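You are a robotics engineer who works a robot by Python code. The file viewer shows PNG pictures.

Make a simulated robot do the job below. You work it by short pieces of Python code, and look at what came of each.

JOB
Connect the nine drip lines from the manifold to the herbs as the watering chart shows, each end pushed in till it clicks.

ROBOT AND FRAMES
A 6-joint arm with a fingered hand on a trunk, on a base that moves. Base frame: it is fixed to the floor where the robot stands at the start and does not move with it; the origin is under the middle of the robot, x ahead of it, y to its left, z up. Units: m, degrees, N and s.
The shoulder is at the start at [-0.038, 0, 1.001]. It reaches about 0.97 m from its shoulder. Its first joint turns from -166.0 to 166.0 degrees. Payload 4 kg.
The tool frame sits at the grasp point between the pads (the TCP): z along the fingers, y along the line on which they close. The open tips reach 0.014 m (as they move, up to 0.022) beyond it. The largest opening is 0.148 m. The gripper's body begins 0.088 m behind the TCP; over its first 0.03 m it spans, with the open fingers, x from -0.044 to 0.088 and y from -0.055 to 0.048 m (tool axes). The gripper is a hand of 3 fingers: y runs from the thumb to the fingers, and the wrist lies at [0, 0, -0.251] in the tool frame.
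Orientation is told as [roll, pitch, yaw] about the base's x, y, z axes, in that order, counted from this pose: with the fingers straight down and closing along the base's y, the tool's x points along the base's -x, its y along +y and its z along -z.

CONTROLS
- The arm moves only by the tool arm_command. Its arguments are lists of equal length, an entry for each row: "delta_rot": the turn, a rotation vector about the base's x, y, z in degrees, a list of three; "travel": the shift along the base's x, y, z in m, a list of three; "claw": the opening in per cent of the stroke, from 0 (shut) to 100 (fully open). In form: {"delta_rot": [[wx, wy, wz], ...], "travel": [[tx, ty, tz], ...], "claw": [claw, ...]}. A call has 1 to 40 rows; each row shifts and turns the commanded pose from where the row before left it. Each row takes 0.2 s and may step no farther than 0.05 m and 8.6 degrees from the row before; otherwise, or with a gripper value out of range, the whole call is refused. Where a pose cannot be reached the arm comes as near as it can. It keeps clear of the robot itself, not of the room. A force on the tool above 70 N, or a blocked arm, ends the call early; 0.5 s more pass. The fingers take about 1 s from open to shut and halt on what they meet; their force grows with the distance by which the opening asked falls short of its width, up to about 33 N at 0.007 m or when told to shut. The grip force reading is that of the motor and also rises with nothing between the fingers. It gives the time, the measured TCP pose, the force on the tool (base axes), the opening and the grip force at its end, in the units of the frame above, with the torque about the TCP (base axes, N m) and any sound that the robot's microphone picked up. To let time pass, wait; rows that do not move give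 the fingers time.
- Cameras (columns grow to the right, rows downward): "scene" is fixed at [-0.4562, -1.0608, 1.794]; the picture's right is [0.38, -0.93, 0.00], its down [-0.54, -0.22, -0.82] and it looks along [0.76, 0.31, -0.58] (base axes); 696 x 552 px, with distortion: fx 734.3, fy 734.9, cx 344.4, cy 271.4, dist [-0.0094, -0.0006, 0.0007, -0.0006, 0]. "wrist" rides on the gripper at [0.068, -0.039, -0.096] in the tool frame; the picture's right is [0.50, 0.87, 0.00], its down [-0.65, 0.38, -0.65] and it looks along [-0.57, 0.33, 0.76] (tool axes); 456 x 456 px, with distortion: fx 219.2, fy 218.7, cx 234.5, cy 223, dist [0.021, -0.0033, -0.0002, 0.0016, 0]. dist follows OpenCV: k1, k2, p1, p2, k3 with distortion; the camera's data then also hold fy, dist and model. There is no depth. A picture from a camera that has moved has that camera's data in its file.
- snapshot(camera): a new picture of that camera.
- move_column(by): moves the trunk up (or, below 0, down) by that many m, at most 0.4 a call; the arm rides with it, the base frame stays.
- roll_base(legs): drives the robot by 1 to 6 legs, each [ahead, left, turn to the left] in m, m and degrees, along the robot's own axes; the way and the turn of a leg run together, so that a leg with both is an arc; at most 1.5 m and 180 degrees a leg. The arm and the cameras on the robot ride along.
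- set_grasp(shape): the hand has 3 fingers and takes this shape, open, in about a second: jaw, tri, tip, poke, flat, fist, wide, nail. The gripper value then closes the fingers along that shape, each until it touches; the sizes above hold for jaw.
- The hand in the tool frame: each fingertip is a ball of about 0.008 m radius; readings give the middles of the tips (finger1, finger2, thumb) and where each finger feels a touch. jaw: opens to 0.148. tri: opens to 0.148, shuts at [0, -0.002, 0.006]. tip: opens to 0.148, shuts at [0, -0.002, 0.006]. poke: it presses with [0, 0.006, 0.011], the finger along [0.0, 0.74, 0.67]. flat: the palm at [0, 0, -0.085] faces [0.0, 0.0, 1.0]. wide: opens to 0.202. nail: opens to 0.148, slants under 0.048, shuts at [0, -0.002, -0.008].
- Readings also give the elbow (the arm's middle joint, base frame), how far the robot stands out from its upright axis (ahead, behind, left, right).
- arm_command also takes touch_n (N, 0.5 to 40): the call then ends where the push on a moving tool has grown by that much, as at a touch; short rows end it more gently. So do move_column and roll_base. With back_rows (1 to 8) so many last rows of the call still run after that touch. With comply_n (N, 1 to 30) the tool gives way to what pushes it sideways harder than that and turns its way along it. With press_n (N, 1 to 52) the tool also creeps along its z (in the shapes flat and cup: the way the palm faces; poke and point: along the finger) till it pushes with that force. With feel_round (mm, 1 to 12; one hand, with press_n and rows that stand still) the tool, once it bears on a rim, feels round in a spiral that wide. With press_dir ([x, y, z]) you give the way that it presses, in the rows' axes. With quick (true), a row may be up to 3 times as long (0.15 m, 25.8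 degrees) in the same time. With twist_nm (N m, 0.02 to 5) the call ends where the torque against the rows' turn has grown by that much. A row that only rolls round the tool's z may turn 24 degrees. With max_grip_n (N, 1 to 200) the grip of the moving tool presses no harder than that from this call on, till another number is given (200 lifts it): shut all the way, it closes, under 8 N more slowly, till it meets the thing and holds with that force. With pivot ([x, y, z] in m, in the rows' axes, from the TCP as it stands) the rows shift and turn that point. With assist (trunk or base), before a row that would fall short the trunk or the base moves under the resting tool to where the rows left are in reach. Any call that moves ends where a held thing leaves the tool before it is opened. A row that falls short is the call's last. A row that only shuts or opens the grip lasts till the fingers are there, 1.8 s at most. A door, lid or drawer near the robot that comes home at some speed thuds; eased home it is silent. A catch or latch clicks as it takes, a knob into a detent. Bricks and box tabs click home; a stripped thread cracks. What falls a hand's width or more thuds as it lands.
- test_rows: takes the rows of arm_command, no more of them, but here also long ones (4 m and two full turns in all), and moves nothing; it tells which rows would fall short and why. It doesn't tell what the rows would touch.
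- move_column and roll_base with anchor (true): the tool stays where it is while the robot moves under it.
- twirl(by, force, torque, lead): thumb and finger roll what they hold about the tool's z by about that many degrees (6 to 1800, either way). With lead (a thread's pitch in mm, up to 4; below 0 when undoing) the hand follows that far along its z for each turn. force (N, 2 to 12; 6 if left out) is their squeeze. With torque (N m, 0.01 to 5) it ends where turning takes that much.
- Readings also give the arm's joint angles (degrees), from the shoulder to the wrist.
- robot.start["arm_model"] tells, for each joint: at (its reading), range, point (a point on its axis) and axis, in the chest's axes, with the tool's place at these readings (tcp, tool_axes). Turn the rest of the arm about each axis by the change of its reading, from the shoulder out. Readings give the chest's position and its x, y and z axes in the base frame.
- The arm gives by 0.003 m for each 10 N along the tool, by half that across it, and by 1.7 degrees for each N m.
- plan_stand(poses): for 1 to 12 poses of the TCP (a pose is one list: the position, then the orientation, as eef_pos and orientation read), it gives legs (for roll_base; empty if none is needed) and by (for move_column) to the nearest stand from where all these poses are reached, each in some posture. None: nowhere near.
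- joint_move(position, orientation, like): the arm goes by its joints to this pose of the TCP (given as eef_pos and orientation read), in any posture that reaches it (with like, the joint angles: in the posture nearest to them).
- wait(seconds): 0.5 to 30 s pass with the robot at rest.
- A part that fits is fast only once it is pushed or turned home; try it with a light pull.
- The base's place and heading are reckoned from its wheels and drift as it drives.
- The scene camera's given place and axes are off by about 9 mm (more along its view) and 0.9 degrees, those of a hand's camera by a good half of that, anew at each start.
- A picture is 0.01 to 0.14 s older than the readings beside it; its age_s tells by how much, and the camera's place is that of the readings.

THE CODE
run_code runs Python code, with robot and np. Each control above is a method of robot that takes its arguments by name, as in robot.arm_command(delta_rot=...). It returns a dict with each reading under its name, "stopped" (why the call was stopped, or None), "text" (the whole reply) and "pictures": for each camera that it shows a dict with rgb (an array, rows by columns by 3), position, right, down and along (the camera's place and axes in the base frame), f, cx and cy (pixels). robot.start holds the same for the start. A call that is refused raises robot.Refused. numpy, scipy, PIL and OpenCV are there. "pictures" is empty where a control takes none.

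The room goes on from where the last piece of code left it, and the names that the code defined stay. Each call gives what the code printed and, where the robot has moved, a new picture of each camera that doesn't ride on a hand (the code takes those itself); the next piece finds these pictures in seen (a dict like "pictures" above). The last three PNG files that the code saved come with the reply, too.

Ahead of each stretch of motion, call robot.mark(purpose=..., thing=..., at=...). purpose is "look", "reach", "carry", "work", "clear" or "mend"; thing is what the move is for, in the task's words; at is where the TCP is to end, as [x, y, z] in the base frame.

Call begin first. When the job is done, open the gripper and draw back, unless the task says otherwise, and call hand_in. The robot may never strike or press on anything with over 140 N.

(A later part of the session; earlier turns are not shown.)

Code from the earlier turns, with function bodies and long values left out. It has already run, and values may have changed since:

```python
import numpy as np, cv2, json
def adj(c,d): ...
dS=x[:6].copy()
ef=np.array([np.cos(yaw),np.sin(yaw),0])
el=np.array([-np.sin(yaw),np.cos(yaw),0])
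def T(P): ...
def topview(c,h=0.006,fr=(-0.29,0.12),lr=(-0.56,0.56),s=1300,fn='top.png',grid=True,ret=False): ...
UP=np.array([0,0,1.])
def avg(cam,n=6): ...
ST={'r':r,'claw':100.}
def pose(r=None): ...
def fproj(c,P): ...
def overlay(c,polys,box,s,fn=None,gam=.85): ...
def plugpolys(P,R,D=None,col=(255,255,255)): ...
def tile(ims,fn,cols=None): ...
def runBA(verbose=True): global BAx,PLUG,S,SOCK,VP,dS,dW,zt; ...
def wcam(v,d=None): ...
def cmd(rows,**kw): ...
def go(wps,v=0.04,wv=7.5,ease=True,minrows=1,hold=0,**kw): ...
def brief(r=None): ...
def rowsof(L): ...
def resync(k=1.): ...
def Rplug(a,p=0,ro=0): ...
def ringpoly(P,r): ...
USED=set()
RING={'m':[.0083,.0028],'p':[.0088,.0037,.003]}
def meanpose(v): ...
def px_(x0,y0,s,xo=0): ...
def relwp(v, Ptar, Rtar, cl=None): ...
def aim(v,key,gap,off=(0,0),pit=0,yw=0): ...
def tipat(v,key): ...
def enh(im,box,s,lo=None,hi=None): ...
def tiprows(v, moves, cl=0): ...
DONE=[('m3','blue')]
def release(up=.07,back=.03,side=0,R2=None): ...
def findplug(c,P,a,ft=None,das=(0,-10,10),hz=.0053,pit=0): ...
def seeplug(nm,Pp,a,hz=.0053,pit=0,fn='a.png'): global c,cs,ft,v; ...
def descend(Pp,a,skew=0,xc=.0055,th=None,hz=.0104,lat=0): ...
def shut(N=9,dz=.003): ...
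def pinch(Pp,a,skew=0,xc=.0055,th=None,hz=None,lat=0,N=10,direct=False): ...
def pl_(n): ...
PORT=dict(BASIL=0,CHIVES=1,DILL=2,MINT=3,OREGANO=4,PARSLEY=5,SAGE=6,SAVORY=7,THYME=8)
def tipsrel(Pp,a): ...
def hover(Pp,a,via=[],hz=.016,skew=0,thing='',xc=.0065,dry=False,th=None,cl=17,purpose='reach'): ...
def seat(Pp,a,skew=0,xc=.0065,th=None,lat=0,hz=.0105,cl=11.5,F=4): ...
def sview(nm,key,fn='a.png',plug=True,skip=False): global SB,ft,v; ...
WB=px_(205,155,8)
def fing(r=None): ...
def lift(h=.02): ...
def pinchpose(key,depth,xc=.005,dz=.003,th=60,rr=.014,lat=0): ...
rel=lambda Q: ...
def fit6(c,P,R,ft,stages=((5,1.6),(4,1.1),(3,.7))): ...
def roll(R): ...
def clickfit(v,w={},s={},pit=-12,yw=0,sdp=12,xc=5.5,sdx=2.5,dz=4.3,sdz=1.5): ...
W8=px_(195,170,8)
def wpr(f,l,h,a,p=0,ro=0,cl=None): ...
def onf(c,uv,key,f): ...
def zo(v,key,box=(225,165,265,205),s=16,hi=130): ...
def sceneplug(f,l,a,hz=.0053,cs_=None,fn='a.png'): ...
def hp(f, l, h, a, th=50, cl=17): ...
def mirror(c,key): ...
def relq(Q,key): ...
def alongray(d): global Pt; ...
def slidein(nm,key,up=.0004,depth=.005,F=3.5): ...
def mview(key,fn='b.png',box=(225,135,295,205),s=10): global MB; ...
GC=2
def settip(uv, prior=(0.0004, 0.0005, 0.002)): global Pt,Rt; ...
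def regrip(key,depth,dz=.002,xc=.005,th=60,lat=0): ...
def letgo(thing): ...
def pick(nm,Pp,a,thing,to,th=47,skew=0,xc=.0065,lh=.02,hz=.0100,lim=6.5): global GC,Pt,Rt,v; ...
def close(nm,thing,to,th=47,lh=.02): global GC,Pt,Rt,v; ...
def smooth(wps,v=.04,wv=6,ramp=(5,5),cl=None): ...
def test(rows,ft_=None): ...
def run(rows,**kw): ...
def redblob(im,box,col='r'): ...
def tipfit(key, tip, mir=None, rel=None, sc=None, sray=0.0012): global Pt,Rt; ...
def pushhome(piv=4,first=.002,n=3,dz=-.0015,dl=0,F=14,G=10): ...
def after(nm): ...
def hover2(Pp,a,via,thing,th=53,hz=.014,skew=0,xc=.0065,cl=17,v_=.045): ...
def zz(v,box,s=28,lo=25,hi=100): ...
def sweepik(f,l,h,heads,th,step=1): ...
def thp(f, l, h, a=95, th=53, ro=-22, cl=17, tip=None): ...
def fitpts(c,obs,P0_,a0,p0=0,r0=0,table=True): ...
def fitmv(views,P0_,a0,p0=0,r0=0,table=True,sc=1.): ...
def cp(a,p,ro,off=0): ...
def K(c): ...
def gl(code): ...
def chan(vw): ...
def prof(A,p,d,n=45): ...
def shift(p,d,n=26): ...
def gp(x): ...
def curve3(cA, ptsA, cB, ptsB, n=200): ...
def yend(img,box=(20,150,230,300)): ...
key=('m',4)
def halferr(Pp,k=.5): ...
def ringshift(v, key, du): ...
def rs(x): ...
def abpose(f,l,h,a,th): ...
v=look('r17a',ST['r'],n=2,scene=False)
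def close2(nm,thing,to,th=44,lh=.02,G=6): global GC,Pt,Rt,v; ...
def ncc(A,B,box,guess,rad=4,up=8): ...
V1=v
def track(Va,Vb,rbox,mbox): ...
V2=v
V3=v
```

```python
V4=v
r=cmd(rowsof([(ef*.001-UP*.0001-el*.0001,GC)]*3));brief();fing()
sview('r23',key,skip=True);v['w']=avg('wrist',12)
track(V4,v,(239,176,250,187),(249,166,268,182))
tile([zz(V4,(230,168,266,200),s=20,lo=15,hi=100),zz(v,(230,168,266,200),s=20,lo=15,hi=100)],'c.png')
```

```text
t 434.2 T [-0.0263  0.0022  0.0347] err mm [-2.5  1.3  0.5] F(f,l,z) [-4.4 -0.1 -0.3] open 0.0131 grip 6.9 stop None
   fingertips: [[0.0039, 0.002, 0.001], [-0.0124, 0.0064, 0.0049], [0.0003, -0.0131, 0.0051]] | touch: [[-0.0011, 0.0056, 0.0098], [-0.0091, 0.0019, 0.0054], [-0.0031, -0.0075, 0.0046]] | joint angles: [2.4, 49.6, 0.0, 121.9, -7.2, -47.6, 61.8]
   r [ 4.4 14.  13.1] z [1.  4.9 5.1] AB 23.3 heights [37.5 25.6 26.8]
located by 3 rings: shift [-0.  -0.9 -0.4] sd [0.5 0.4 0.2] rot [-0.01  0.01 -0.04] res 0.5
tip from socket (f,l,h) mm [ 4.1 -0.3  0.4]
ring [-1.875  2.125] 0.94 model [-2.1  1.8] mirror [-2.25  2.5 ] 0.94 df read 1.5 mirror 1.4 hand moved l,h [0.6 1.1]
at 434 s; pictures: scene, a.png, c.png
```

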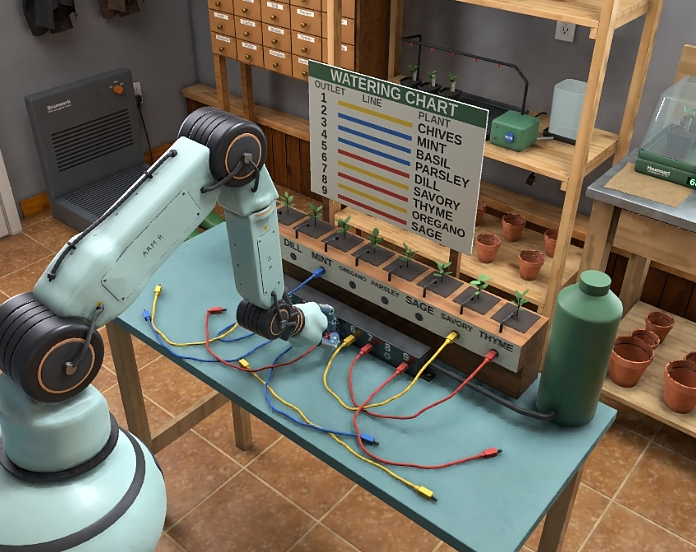

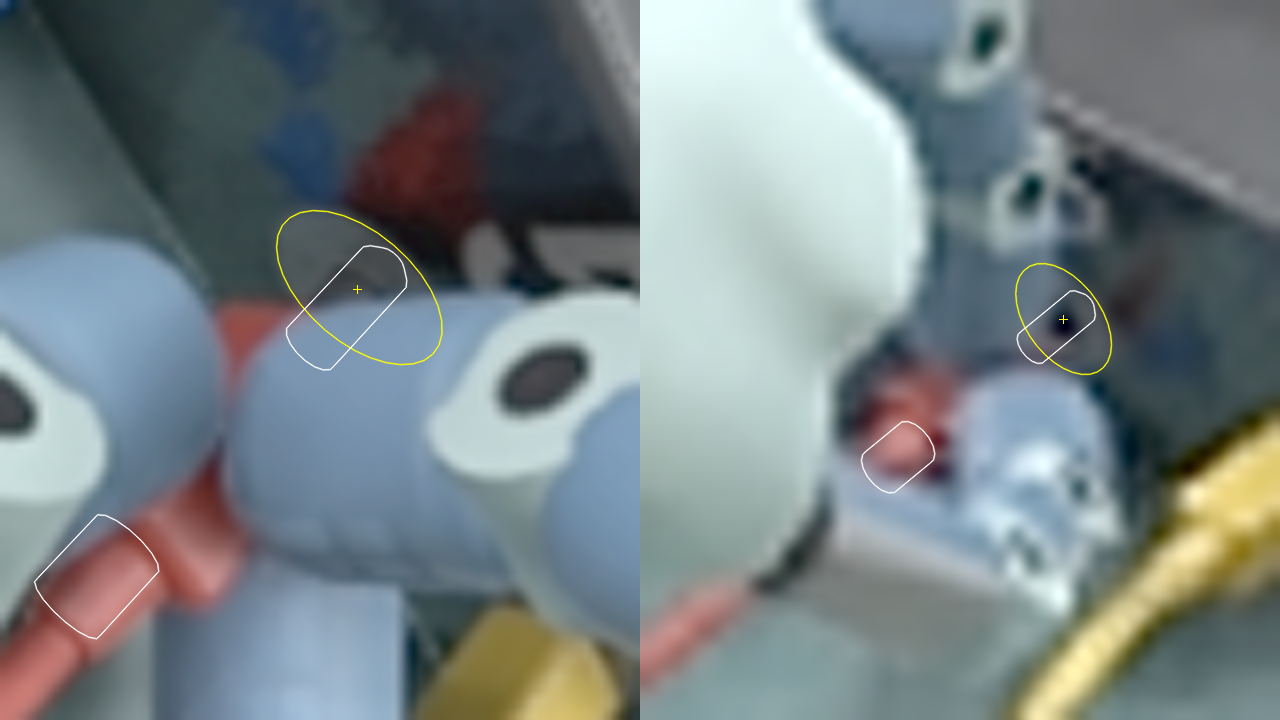

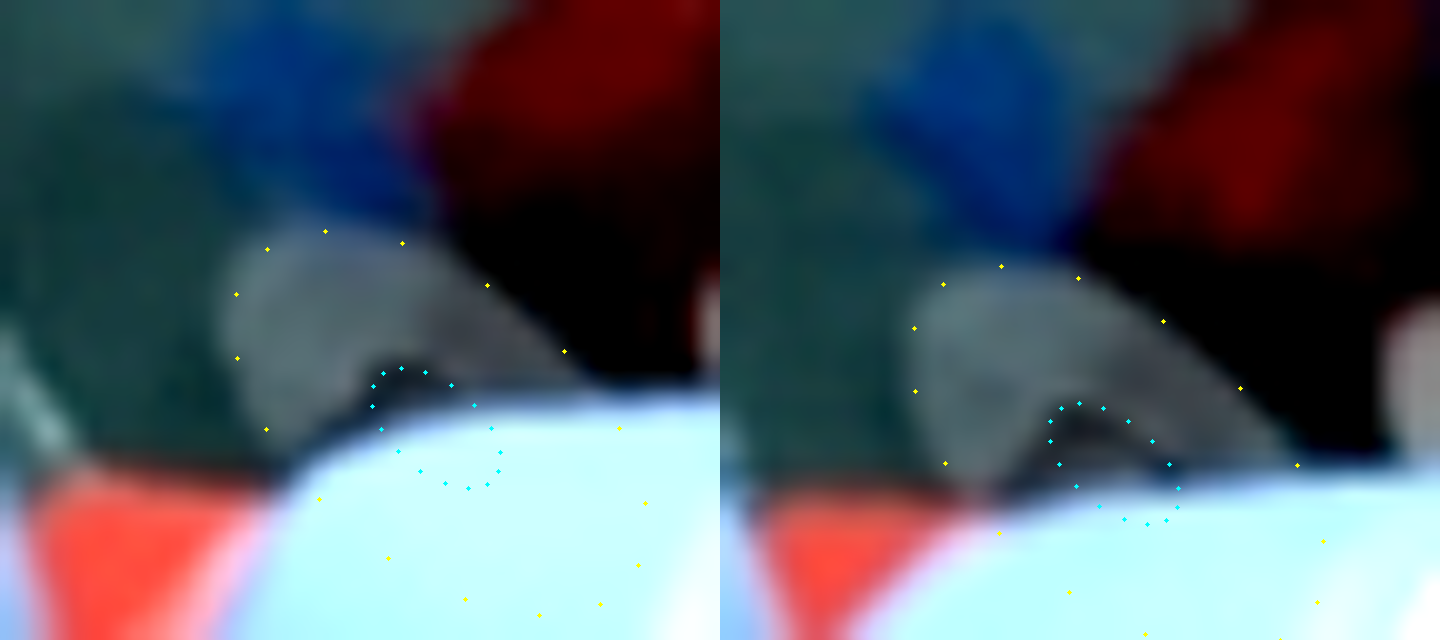

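```python
r=pushhome(piv=6,first=.004,dz=-.0012,dl=-.0005,n=4,F=14,G=10.5);after('r24')
```

```text
t 435.9 T [-0.015   0.0008  0.034 ] err mm [-6.5  1.5  1. ] F(f,l,z) [-13.9   1.3   6. ] open 0.0137 grip 10.1 stop None
   fingertips: [[0.0021, 0.0007, -0.0005], [-0.0112, 0.0062, 0.0042], [0.0003, -0.0131, 0.0051]] | touch: [[-0.0017, 0.0007, 0.0075], [-0.0094, 0.0019, 0.0038], [-0.0024, -0.0091, 0.0052]] | joint angles: [2.6, 52.7, 0.0, 120.9, -6.9, -55.4, 61.0] | heard: snap
   r [ 2.2 12.8 13.1] z [-0.5  4.2  5.1] AB 22.5 heights [36.1 26.1 26. ]
located by 2 rings: shift [-0.1 -0.3  0.7] sd [0.5 0.4 0.2] rot [ 0.03 -0.02 -0.01] res 0.1
tip from socket (f,l,h) mm [15.7 -1.   3.8]
tips rel socket [[-14.4, 0.5, 14.9], [-14.6, -10.9, 4.9], [-15.1, 11.6, 4.8]]
at 436 s; pictures: scene, a.png, top.png
```

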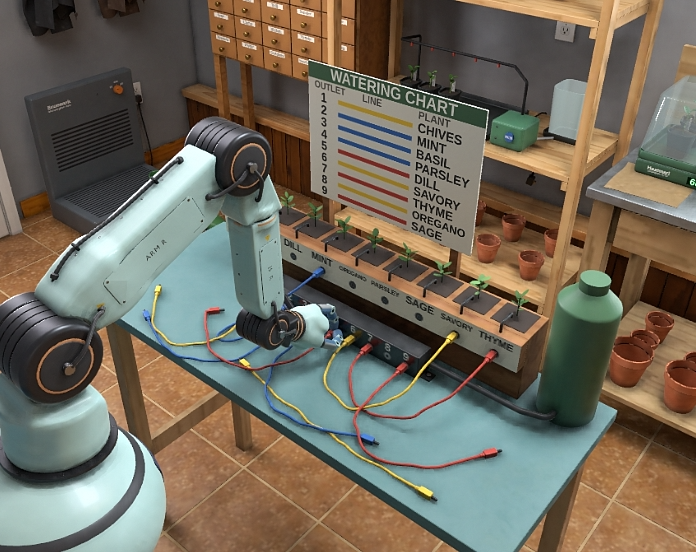

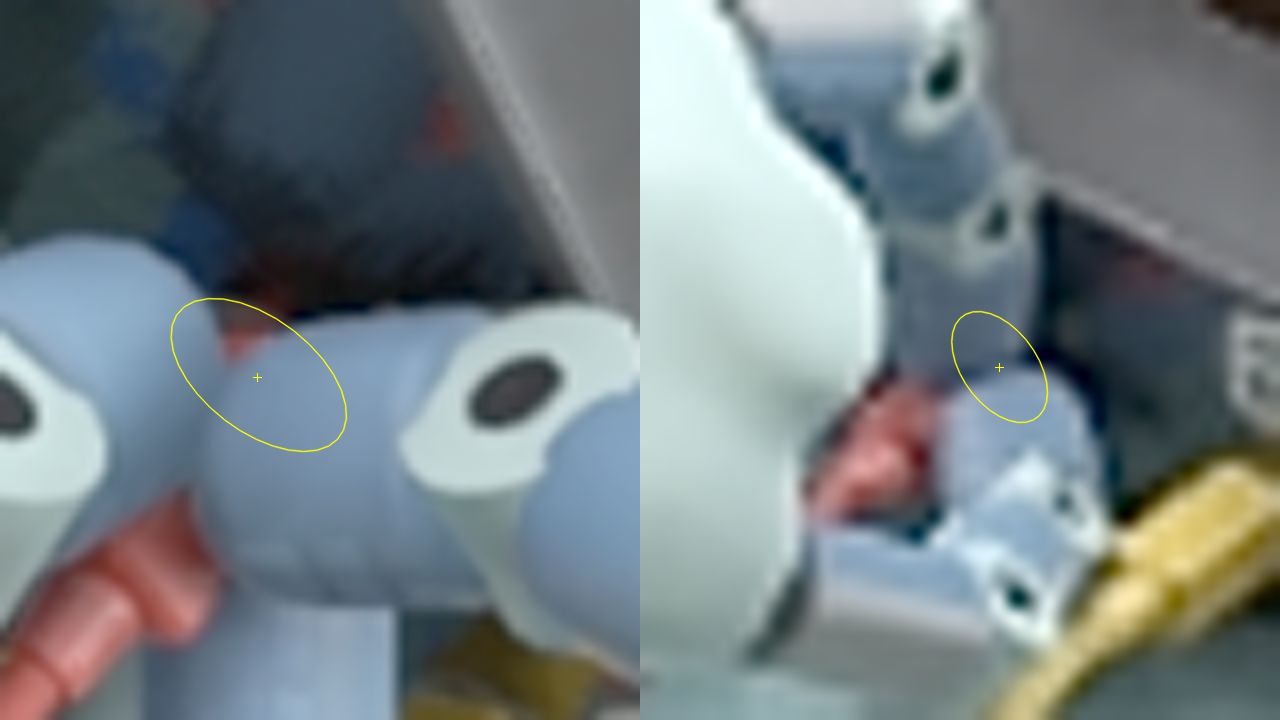

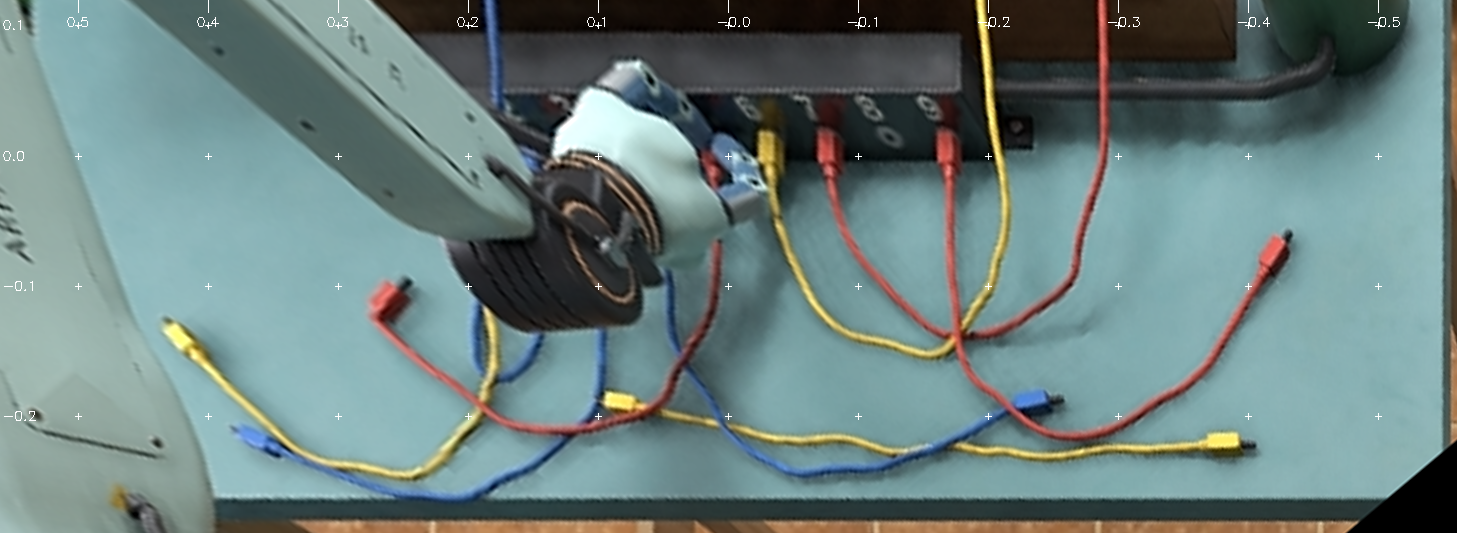

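```python
USED.add(key);DONE.append('outlet 5 red')
cs=adj(avg('scene',12),dS);Pp,a=sceneplug(-.111,.260,-42,cs_=cs)
u=fproj(cs,Pp)[0].astype(int);tile([enh(cs['rgb'],(u[0]-22,u[1]-15,u[0]+22,u[1]+25),18,lo=20,hi=230),overlay(cs,plugpolys(Pp,Rplug(a)),(u[0]-22,u[1]-15,u[0]+22,u[1]+25),18)],'a.png')
sweepik(-.115,.265,.0104,np.linspace(0,-50,6),45)
```

```text
plug [-0.1121  0.2609  0.0053] head -40.9 e 12.5
    0 [-38, 51, 0, 118, 44, -42, 52] 0.0 {'table': (np.float64(0.5), 'f22')}
    -10 [-41, 52, 0, 114, 60, -43, 47] 0.0 {'table': (np.float64(0.5), 'f22')}
    -20 [-43, 53, 0, 109, 76, -44, 42] 0.0 {'table': (np.float64(0.5), 'f22')}
    -30 [-45, 55, 0, 104, 91, -47, 36] 0.0 {'table': (np.float64(0.5), 'f22')}
    -40 [-46, 57, 0, 97, 104, -51, 32] 0.0 {'table': (np.float64(0.5), 'f22')}
    -50 [-46, 59, 0, 90, 115, -56, 29] 0.0 {'table': (np.float64(0.5), 'f22')}
at 436 s; pictures: a.png
```

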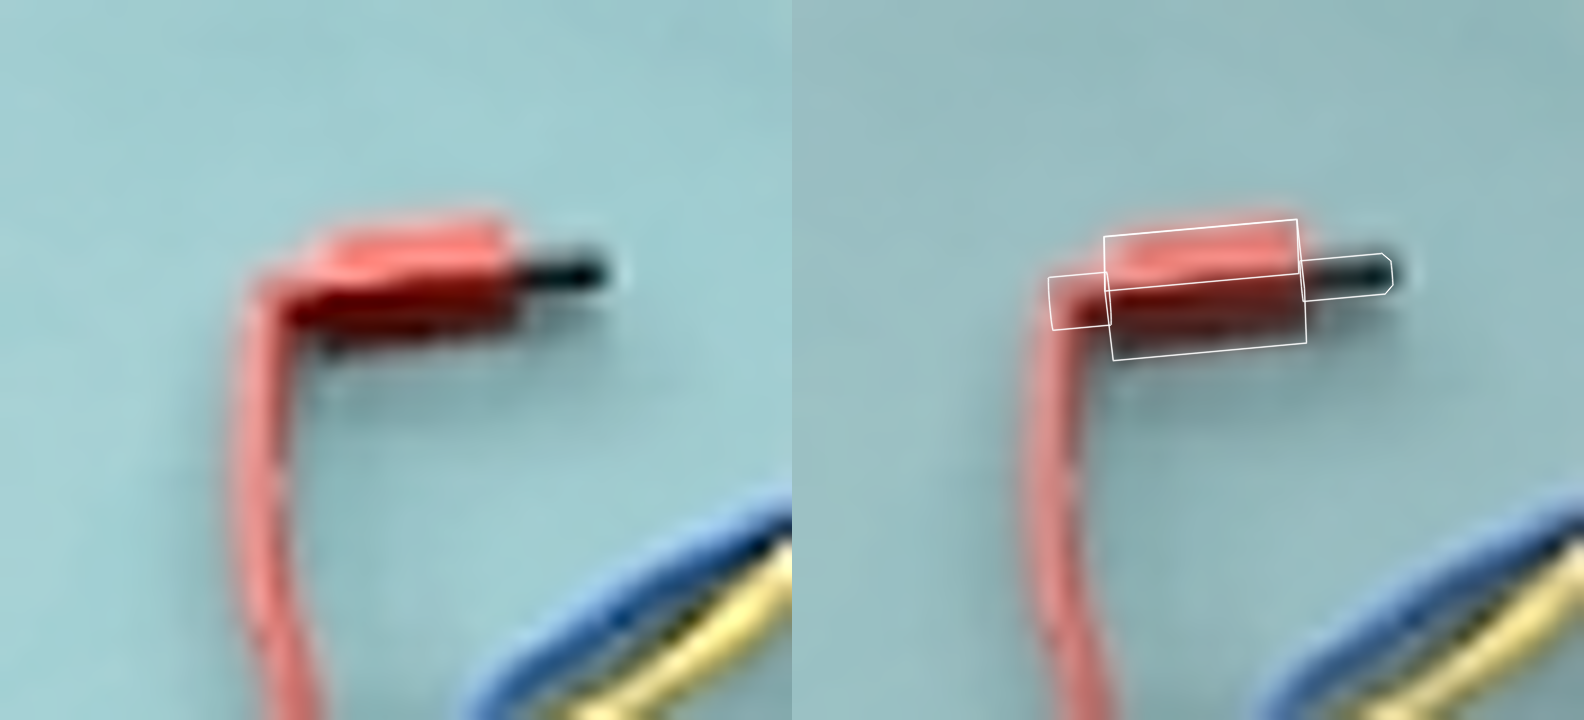

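```python
Pp=Pp+el*.003
letgo('red drip line end in outlet 5')
if hover2(Pp,a,[hp(-.065,.012,.075,-2,52),hp(-.10,.11,.125,-14,48),hp(-.118,.23,.095,-33,44)],'free end of red drip line 5',th=43,xc=.007):
    Pp,a=seeplug('d1',Pp,a);tipsrel(Pp,a);topview(cs)
```

```text
t 437.4 T [-0.027   0.0014  0.0314] err mm [ 1.4 -0.2 -1.6] F(f,l,z) [0.4 0.7 0. ] open 0.0213 grip 0.1 stop None
   fingertips: [[0.0109, 0.0061, 0.0029], [-0.0149, 0.0074, 0.005], [0.0, -0.0176, 0.0062]] | joint angles: [2.7, 52.9, 0.0, 123.2, -6.8, -58.2, 60.6]
   r [12.5 16.6 17.6] z [2.9 5.  6.2] AB 29.1 heights [40.2 20.9 20.8]
rows 11 min [-46.  31.   0.  97.  -4. -56.  25.] max [  2.  55.   0. 135. 110. -41.  61.] step 19.0 {'man': (16.1, 'f12', 1), 'table': (13.5, 'f22', 11)}
every row is in reach
t 440.0 T [-0.1162  0.2647  0.0318] err mm [-2.2  0.4 -1.9] F(f,l,z) [ 0.3 -0.1  0.6] open 0.0253 grip 0.0 stop None
   fingertips: [[0.0178, 0.0095, 0.006], [-0.0184, 0.0103, 0.0057], [-0.0004, -0.0215, 0.0065]] | joint angles: [-45.3, 54.7, 0.0, 97.5, 107.3, -49.7, 28.6]
   r [20.2 21.1 21.5] z [6.  5.7 6.5] AB 36.5 heights [41.2 20.1 19.7]
plug [-0.1145  0.263   0.0053] head -38.6 e 9.2 shift [-2.4 -0.9  0. ]
tips rel plug [[17.1, -0.0, 35.3], [-6.6, -17.5, 14.3], [-4.6, 18.9, 13.8]]
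at 440 s; pictures: scene, a.png, top.png
```

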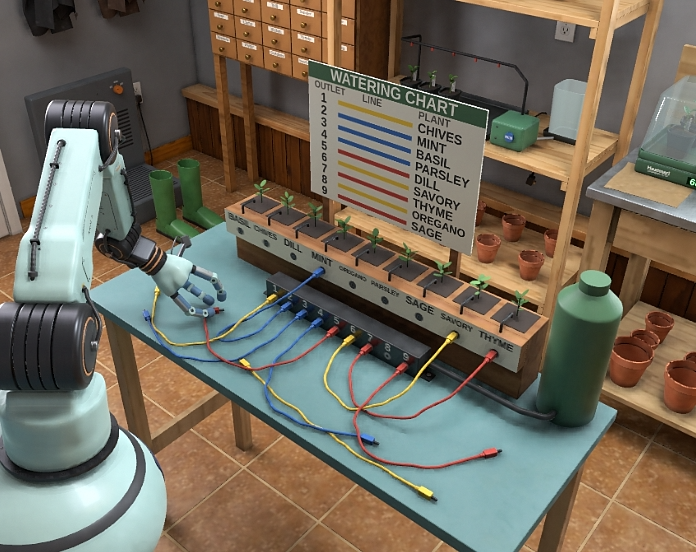

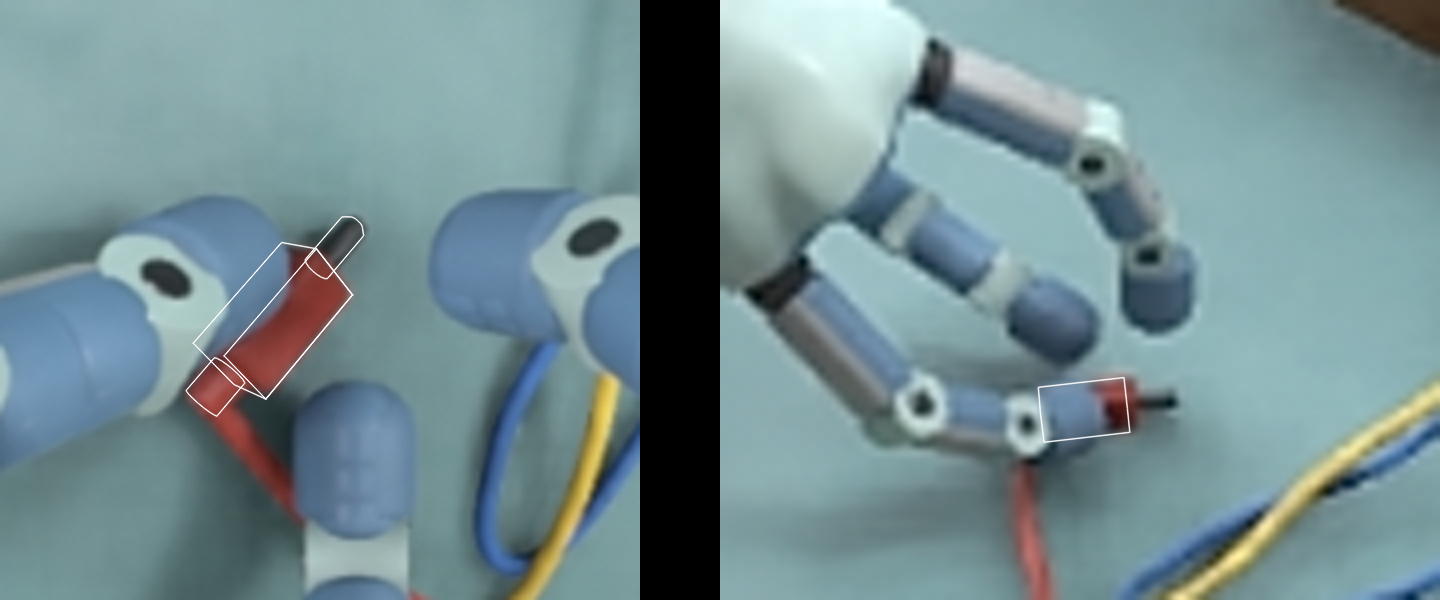

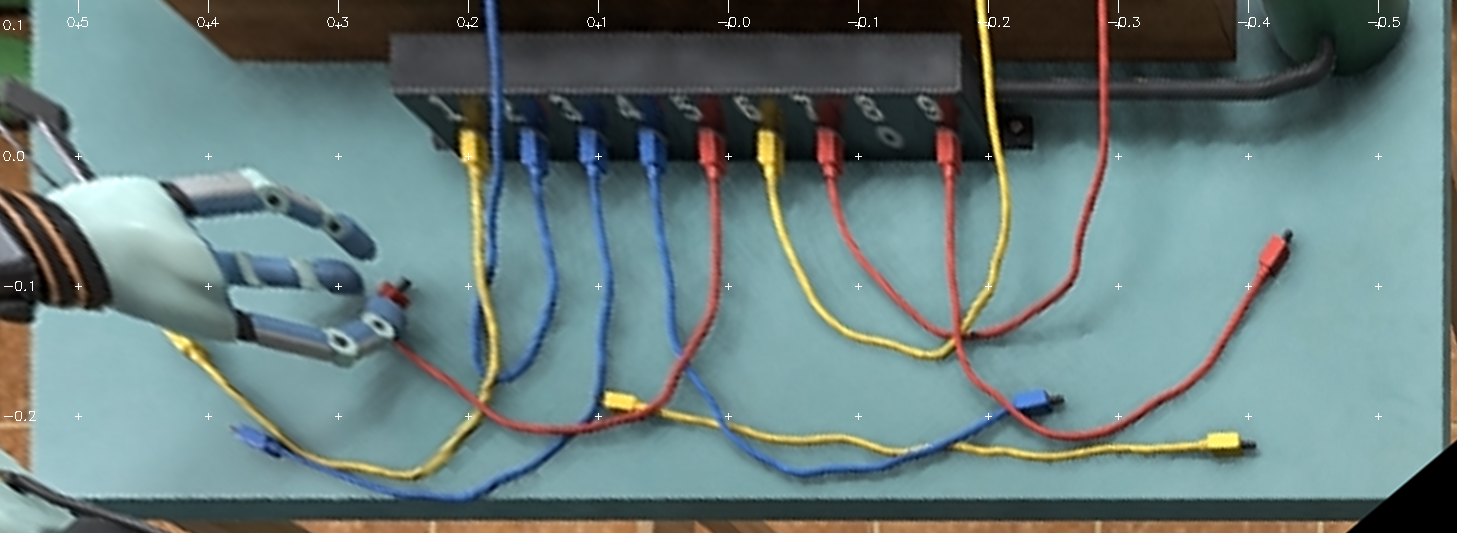

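```python
key=('p',PORT['DILL']);print(T(SOCK[key]))
pick('d2',halferr(Pp),a,'free end of red drip line 5 to DILL',key,th=43,xc=.007)
```

```text
[0.0517 0.1692 0.1075]
t 442.1 T [-0.1182  0.2651  0.0217] err mm [0. 0. 0.] F(f,l,z) [0.  0.9 0.5] open 0.0194 grip 0.0 stop stopped in row 1: the held thing left the tool; the commanded pose is now the measured one
   fingertips: [[0.015, 0.0087, 0.0063], [-0.0153, 0.0096, 0.0057], [0.0001, -0.0183, 0.0057]] | joint angles: [-45.3, 55.4, 0.0, 99.2, 102.7, -48.2, 32.3] | stopped in row 1: the held thing left the tool; the commanded pose is now the measured one
   r [17.3 18.1 18.3] z [6.3 5.7 5.7] AB 31.9 heights [28.9 11.4 11.7]
tips rel plug [[14.5, -0.2, 22.9], [-4.8, -15.6, 5.4], [-5.1, 16.3, 5.7]]
t 443.4 T [-0.1186  0.2649  0.0192] err mm [-0.4 -0.1 -0.3] F(f,l,z) [-0.3  0.5  1.4] open 0.0098 grip 3.1 stop None
   fingertips: [[0.0081, 0.0049, 0.0041], [-0.0122, 0.0082, 0.0056], [0.0001, -0.0121, 0.0062]] | touch: [-, [-0.0094, 0.0041, 0.0063], [-0.003, -0.0075, 0.0074]] | joint angles: [-45.2, 55.7, 0.0, 99.1, 102.5, -48.1, 32.4]
   r [ 9.5 14.7 12.1] z [4.1 5.6 6.2] AB 23.7 heights [22.7 10.4 10.9]
t 444.7 T [-0.1164  0.2644  0.0377] err mm [ 1.5 -1.2 -1.8] F(f,l,z) [ 0.2  0.8 -0.2] open 0.0074 grip 3.4 stop None
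   fingertips: [[0.0068, 0.0037, 0.0034], [-0.0122, 0.0082, 0.0056], [0.0001, -0.0121, 0.0062]] | touch: [[0.0034, 0.0072, 0.0127], [-0.0096, 0.0041, 0.0053], [-0.0027, -0.006, 0.0063]] | joint angles: [-45.3, 53.2, 0.0, 100.2, 103.8, -48.4, 30.6]
   r [ 7.7 14.7 12.1] z [3.4 5.6 6.2] AB 23.7 heights [40.5 28.9 29.4]
fit e 13.5 [-0.7283  0.1046] in hand [ 6.9 -2.9 -3.3] rpy [-2.2 -6.3  4.1] tips [  5.3   1.6  16.7  -5.  -10.4   5.1  -2.4  13.1   6.2]
held at [-0.1152  0.2603  0.0235] head -34.5 pitch 2.3 roll -1.8
at 445 s; pictures: scene, a.png
```

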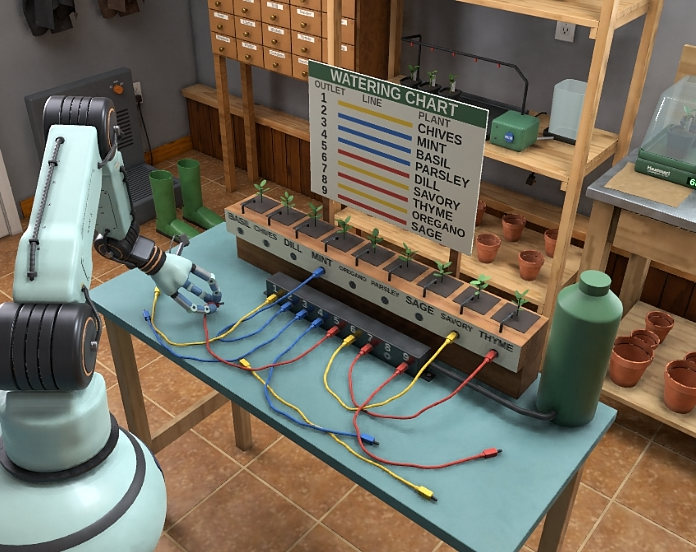

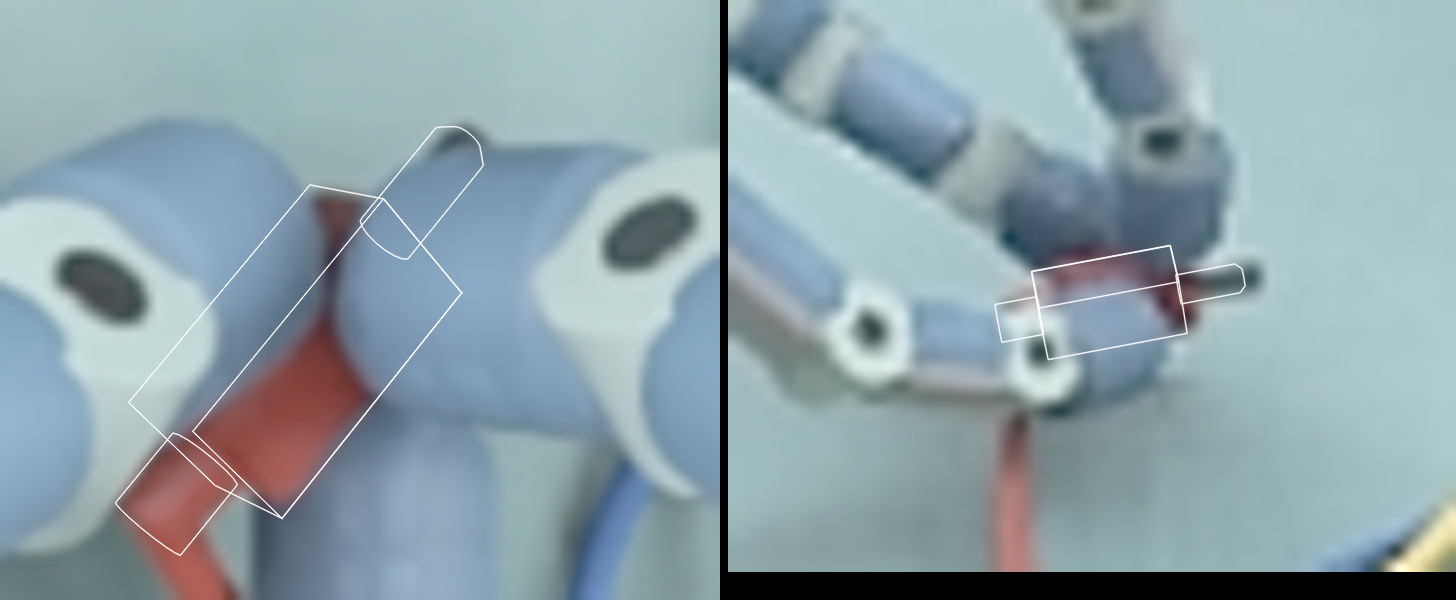

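```python
Pt,Rt=clickfit(v,w=dict(tip=W8(460,158),rel=W8(150,522),rrt=W8(285,508),rlt=W8(205,432)),pit=3,dz=5.2,sdz=.7)[:2]
resync();sf,sl,sh_=T(SOCK[key])
wps=[wpr(-.11,.245,.075,-27,4),wpr(-.075,.205,.125,-12,5),wpr(-.02,.174,.12,-1,4),wpr(sf-.032,sl,sh_-.0005,0,3)]
rows=smooth(wps,.024,wv=6,ramp=(2,4),cl=GC)
if test(rows):
    robot.mark(purpose='carry',thing='free end of red drip line 5 to DILL',at=list(wps[-1][0]));run(rows,max_grip_n=6.5)
    sview('d3',key);v['w']=avg('wrist',12);mview(key)
```

```text
xc,lat,dz,yaw,pitch,roll [ 7.7 -1.4  4.9  3.   6.2  0.2] res [ 0.9 -0.7 -0.4  0.5  0.3  0.  -0.  -0.1  0.1  0.3 -0.3  0.1 -0.  -0.7]
rows 13 min [-45.  34.   0. 101.  50. -48.  29.] max [-22.  52.   0. 119. 103. -23.  34.] step 9.4 {'planter': (17.5, 'f11', 13)}
every row is in reach
t 447.7 T [0.0136 0.1705 0.1211] err mm [-2.6 -0.6  0.8] F(f,l,z) [ 0.7  0.8 -1.2] open 0.0084 grip 6.6 stop None
   fingertips: [[0.0054, 0.0032, 0.0024], [-0.0111, 0.0094, 0.0066], [0.0005, -0.0104, 0.0054]] | touch: [[0.0001, 0.0045, 0.0117], [-0.0075, 0.0045, 0.0064], [-0.0022, -0.0065, 0.006]] | joint angles: [-21.4, 38.9, 0.0, 109.7, 49.6, -23.4, 30.2]
   r [ 6.3 14.5 10.4] z [2.4 6.6 5.4] AB 23.0 heights [123.7 112.7 114.1]
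located by 2 rings: shift [ 0.4 -0.9  0.4] sd [0.2 0.2 0.3] rot [ 0.01 -0.01 -0.03] res 0.1
tip from socket (f,l,h) mm [-11.4  -2.7   1.4]
at 448 s; pictures: scene, a.png, b.png
```

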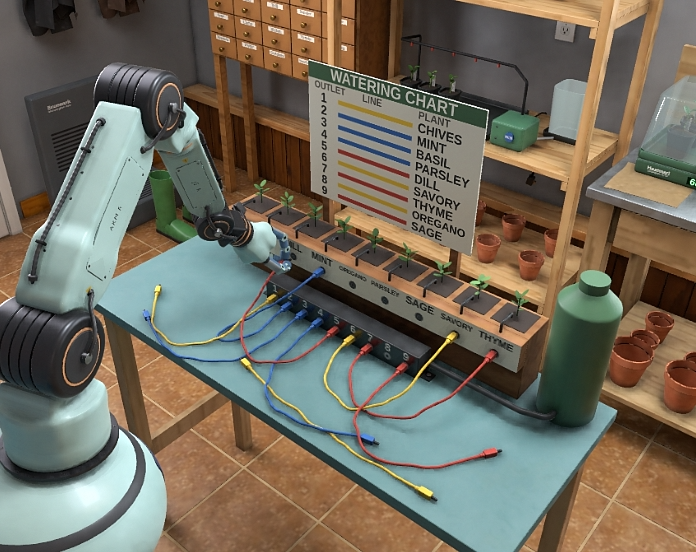

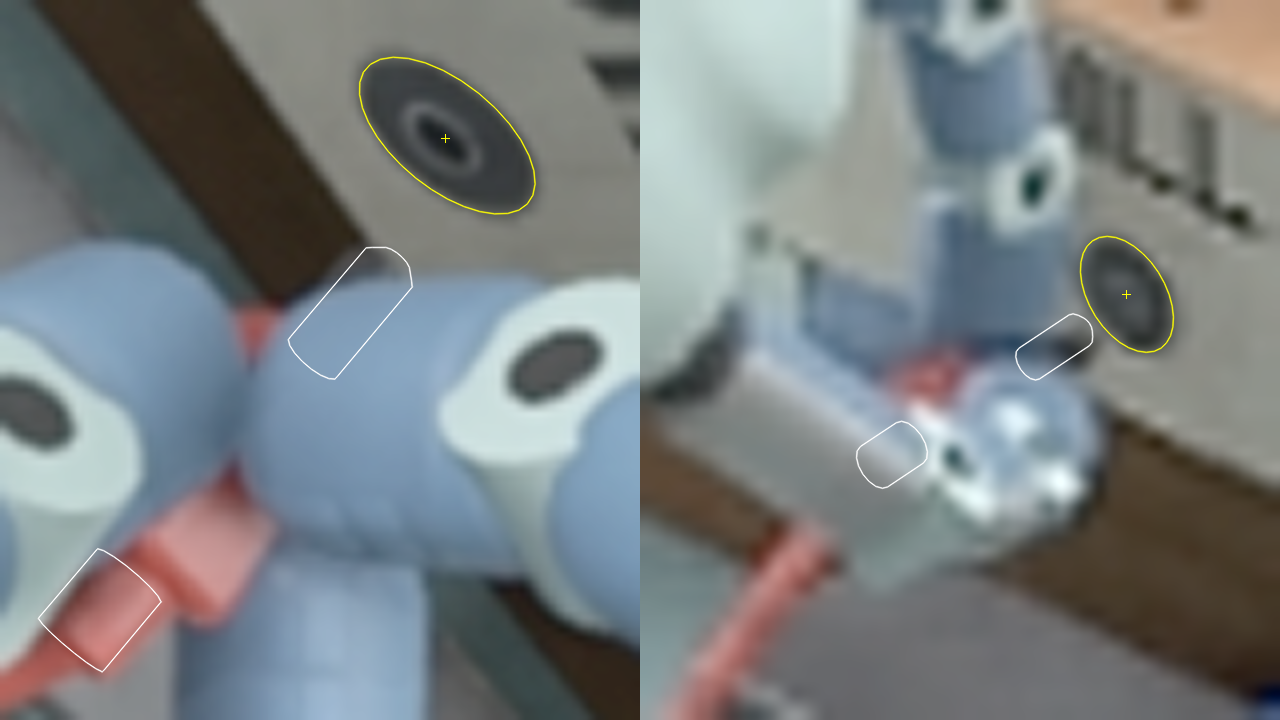

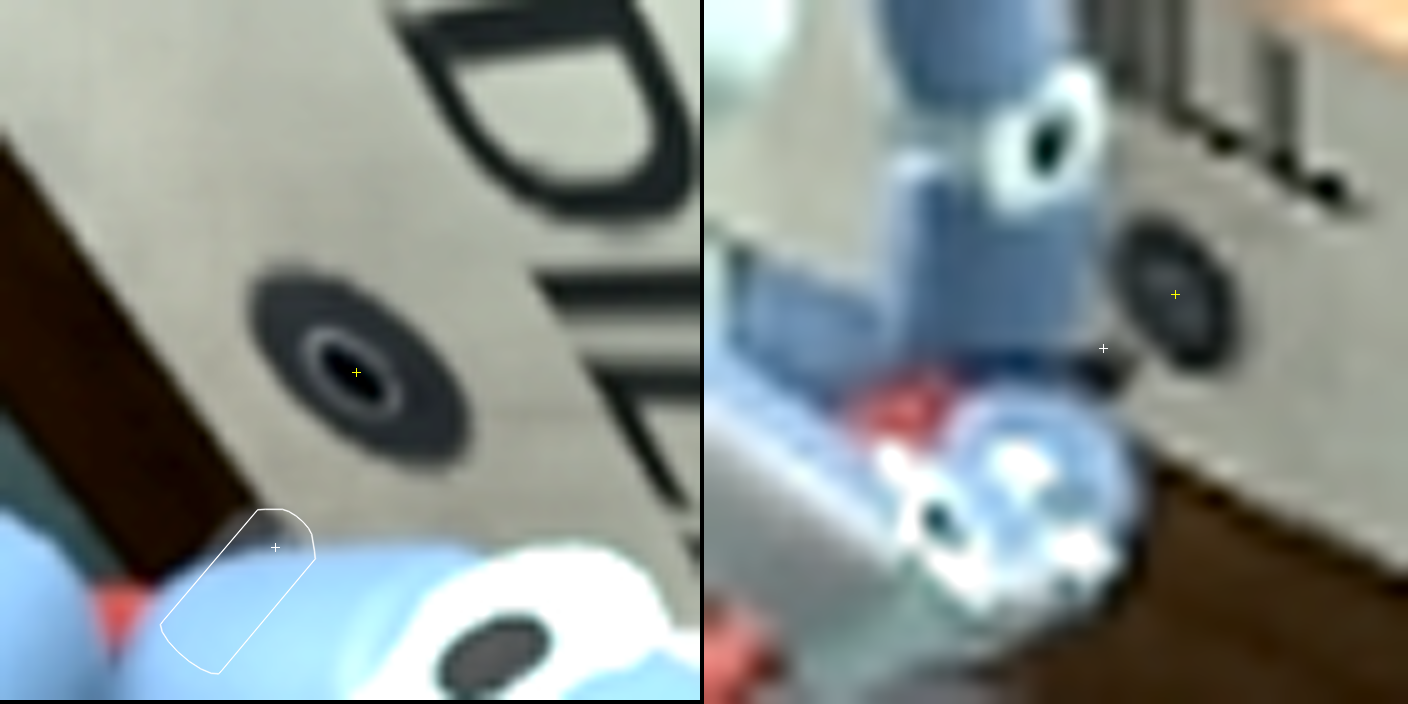

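```python
v['s']=avg('scene',16);cs=adj(v['s'],dS);u=fproj(cs,SOCK[key])[0];ui=u.astype(int)
Pt,Rt=clickfit(v,w=dict(tip=MB(262,540),rel=WB(78,652),rrt=WB(218,620),rlt=WB(152,532),flt=WB(283,312)),pit=0,dz=5.,sdz=.6)[:2];alongray(.0005);tipat(v,key)
P,R=meanpose(v);pol=plugpolys(P+R@Pt,R@Rt)
tile([overlay(wcam(v),pol,(200,180,265,245),11,gam=.6),overlay(dict(cs,rgb=enh(cs['rgb'],(0,0,696,552),1,lo=10,hi=200)),pol[2:3]+[(ringpoly(SOCK[key],RING['p'][0]),(255,255,0),'line')],(ui[0]-12,ui[1]-7,ui[0]+6,ui[1]+11),40,gam=1)],'a.png')
```

```text
xc,lat,dz,yaw,pitch,roll [ 7.7 -0.1  5.3  3.  -0.4 -3.7] res [ 0.9  1.1  0.6  0.5 -0.  -0.6 -1.2  0.2  1.5 -0.7  0.3  0.2 -2.   0.7  2.9  0.1]
tip from socket (f,l,h) mm [-10.9  -3.   -1.6]
at 448 s; pictures: a.png
```

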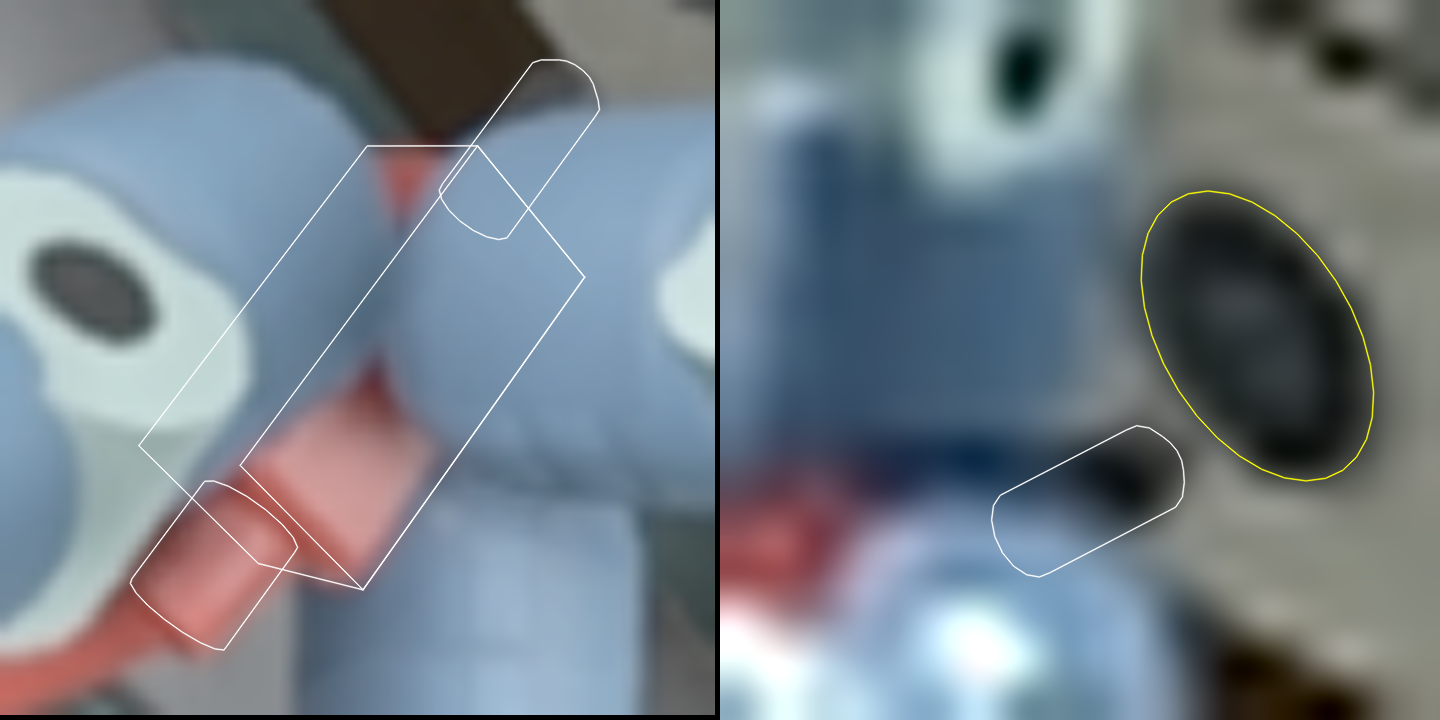

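```python
w=aim(v,key,.003,pit=2,off=(-.0004,-.0002))
r=go([(w[0],w[1],GC)],v=.004,wv=3);brief();fing()
def pview(nm,box=(232,168,268,200)):
    global v
    sview(nm,key);v['w']=avg('wrist',12);v['s']=avg('scene',12);cs=adj(v['s'],dS);ui=fproj(cs,SOCK[key])[0].astype(int);P,R=meanpose(v);pol=plugpolys(P+R@Pt,R@Rt)[2:3]
    im=enh(v['w']['rgb'],(0,0,456,456),1,lo=5,hi=150);ring=[(ringpoly(SOCK[key],RING['p'][0]),(255,255,0),'line'),(ringpoly(SOCK[key],.0026),(0,255,255),'line')]
    tile([overlay(dict(wcam(v),rgb=im),pol+ring,box,20,gam=.8),overlay(dict(cs,rgb=enh(cs['rgb'],(0,0,696,552),1,lo=10,hi=200)),pol+ring[:1],(ui[0]-11,ui[1]-7,ui[0]+6,ui[1]+9),40,gam=1)],'b.png')
pview('d4')
```

```text
t 449.0 T [0.0201 0.1747 0.12  ] err mm [-2.1  1.   1. ] F(f,l,z) [-0.2  0.2  0.4] open 0.0076 grip 6.3 stop None
   fingertips: [[0.0067, 0.003, 0.0044], [-0.0111, 0.0094, 0.0066], [0.0005, -0.0104, 0.0054]] | touch: [-, [-0.0078, 0.0045, 0.0063], [-0.0017, -0.0076, 0.0057]] | joint angles: [-22.2, 40.8, 0.0, 111.0, 40.2, -31.1, 39.8]
   r [ 7.3 14.5 10.4] z [4.4 6.6 5.4] AB 23.0 heights [122.7 111.8 113. ]
located by 1 rings: shift [ 0.4 -1.   0.2] sd [0.9 0.2 1.2] rot [ 0.   -0.   -0.01] res 0.0
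tip from socket (f,l,h) mm [-2.8  0.9  0.4]
at 449 s; pictures: scene, a.png, b.png
```

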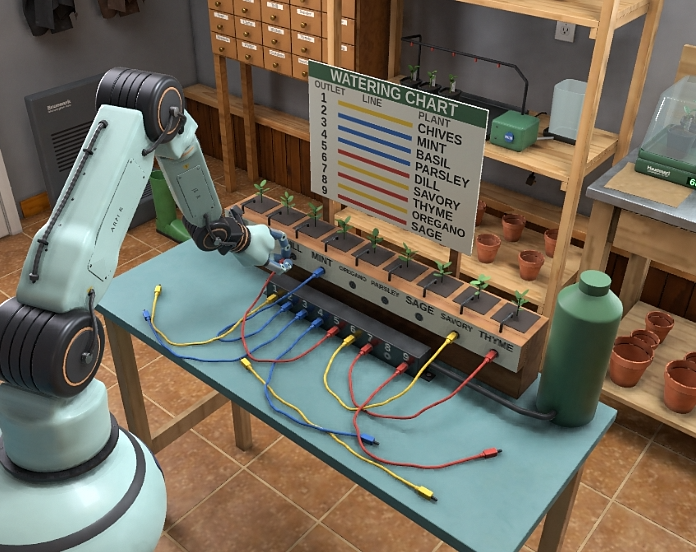

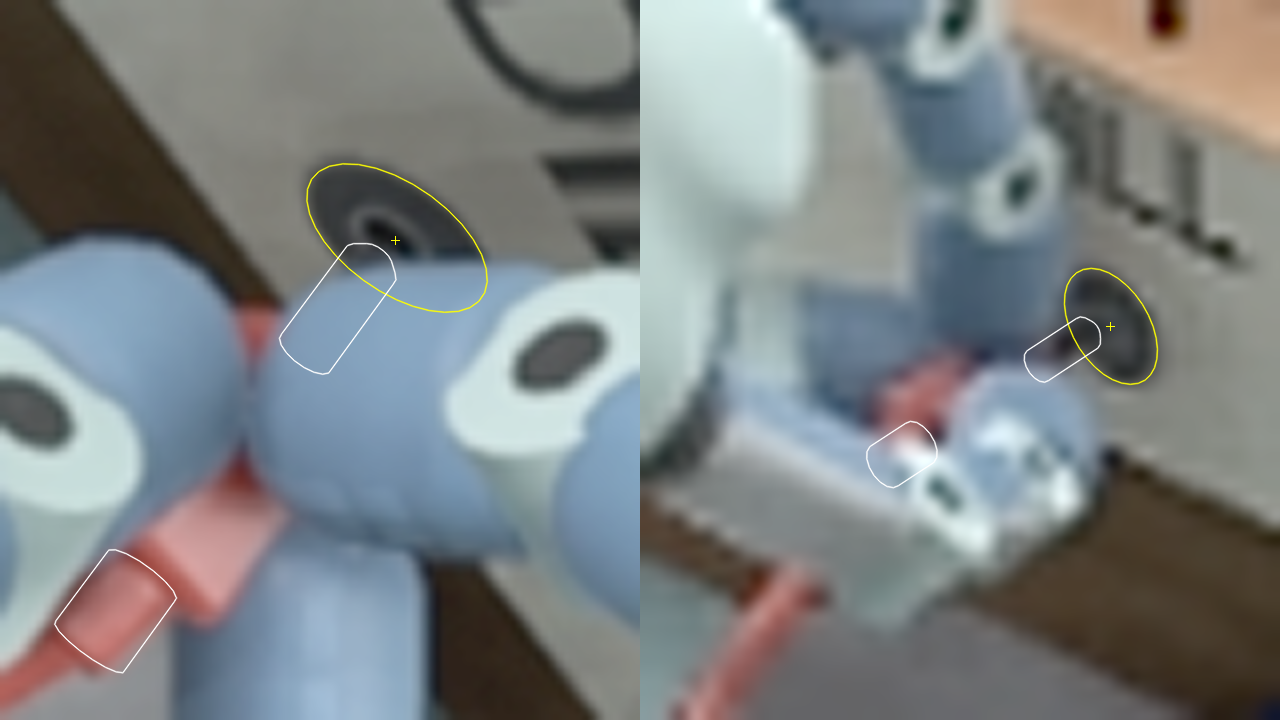

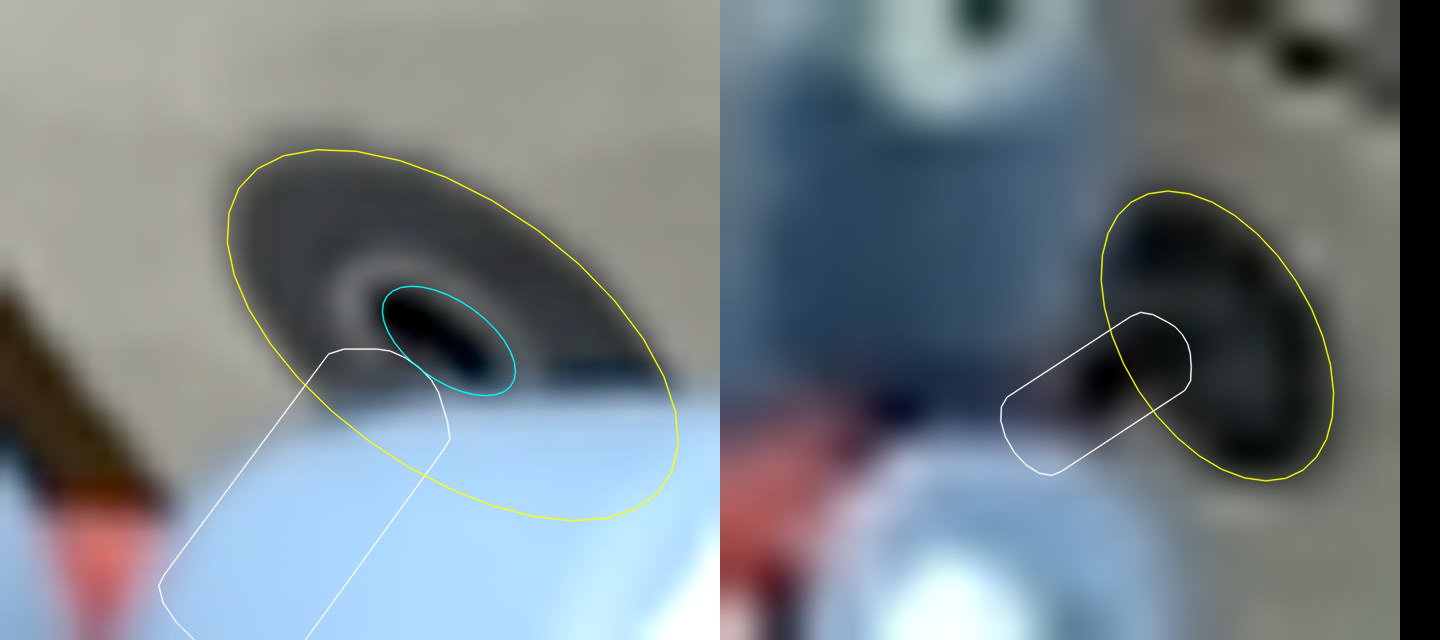

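```python
robot.mark(purpose='work',thing='push red drip line end into DILL',at=list(ST['cmd'][0]+ef*.015))
r=cmd(rowsof([(ef*.0008-el*.0005-UP*.0001,GC)]+[(ef*.0014-el*.00008-UP*.00005,GC)]*4),touch_n=4);brief();fing()
pview('d5',box=(226,172,262,204))
```

```text
t 450.3 T [0.0268 0.1748 0.1204] err mm [-1.5  1.8  1.7] F(f,l,z) [-1.9 -0.4  0.2] open 0.0073 grip 6.6 stop None
   fingertips: [[0.0052, 0.0019, 0.0025], [-0.0113, 0.007, 0.0066], [0.0005, -0.0104, 0.0054]] | touch: [[0.004, -0.0026, 0.0111], [-0.0091, 0.0042, 0.0067], [-0.0028, -0.0059, 0.0064]] | joint angles: [-21.9, 41.3, 0.0, 109.8, 40.7, -30.4, 38.9]
   r [ 5.5 13.3 10.4] z [2.5 6.6 5.4] AB 21.1 heights [123.  111.2 113.4]
located by 1 rings: shift [ 0.6 -2.1  0.2] sd [0.9 0.2 1.3] rot [-0.   -0.   -0.02] res 0.1
tip from socket (f,l,h) mm [ 3.2  1.  -0.2]
at 450 s; pictures: scene, a.png, b.png
```

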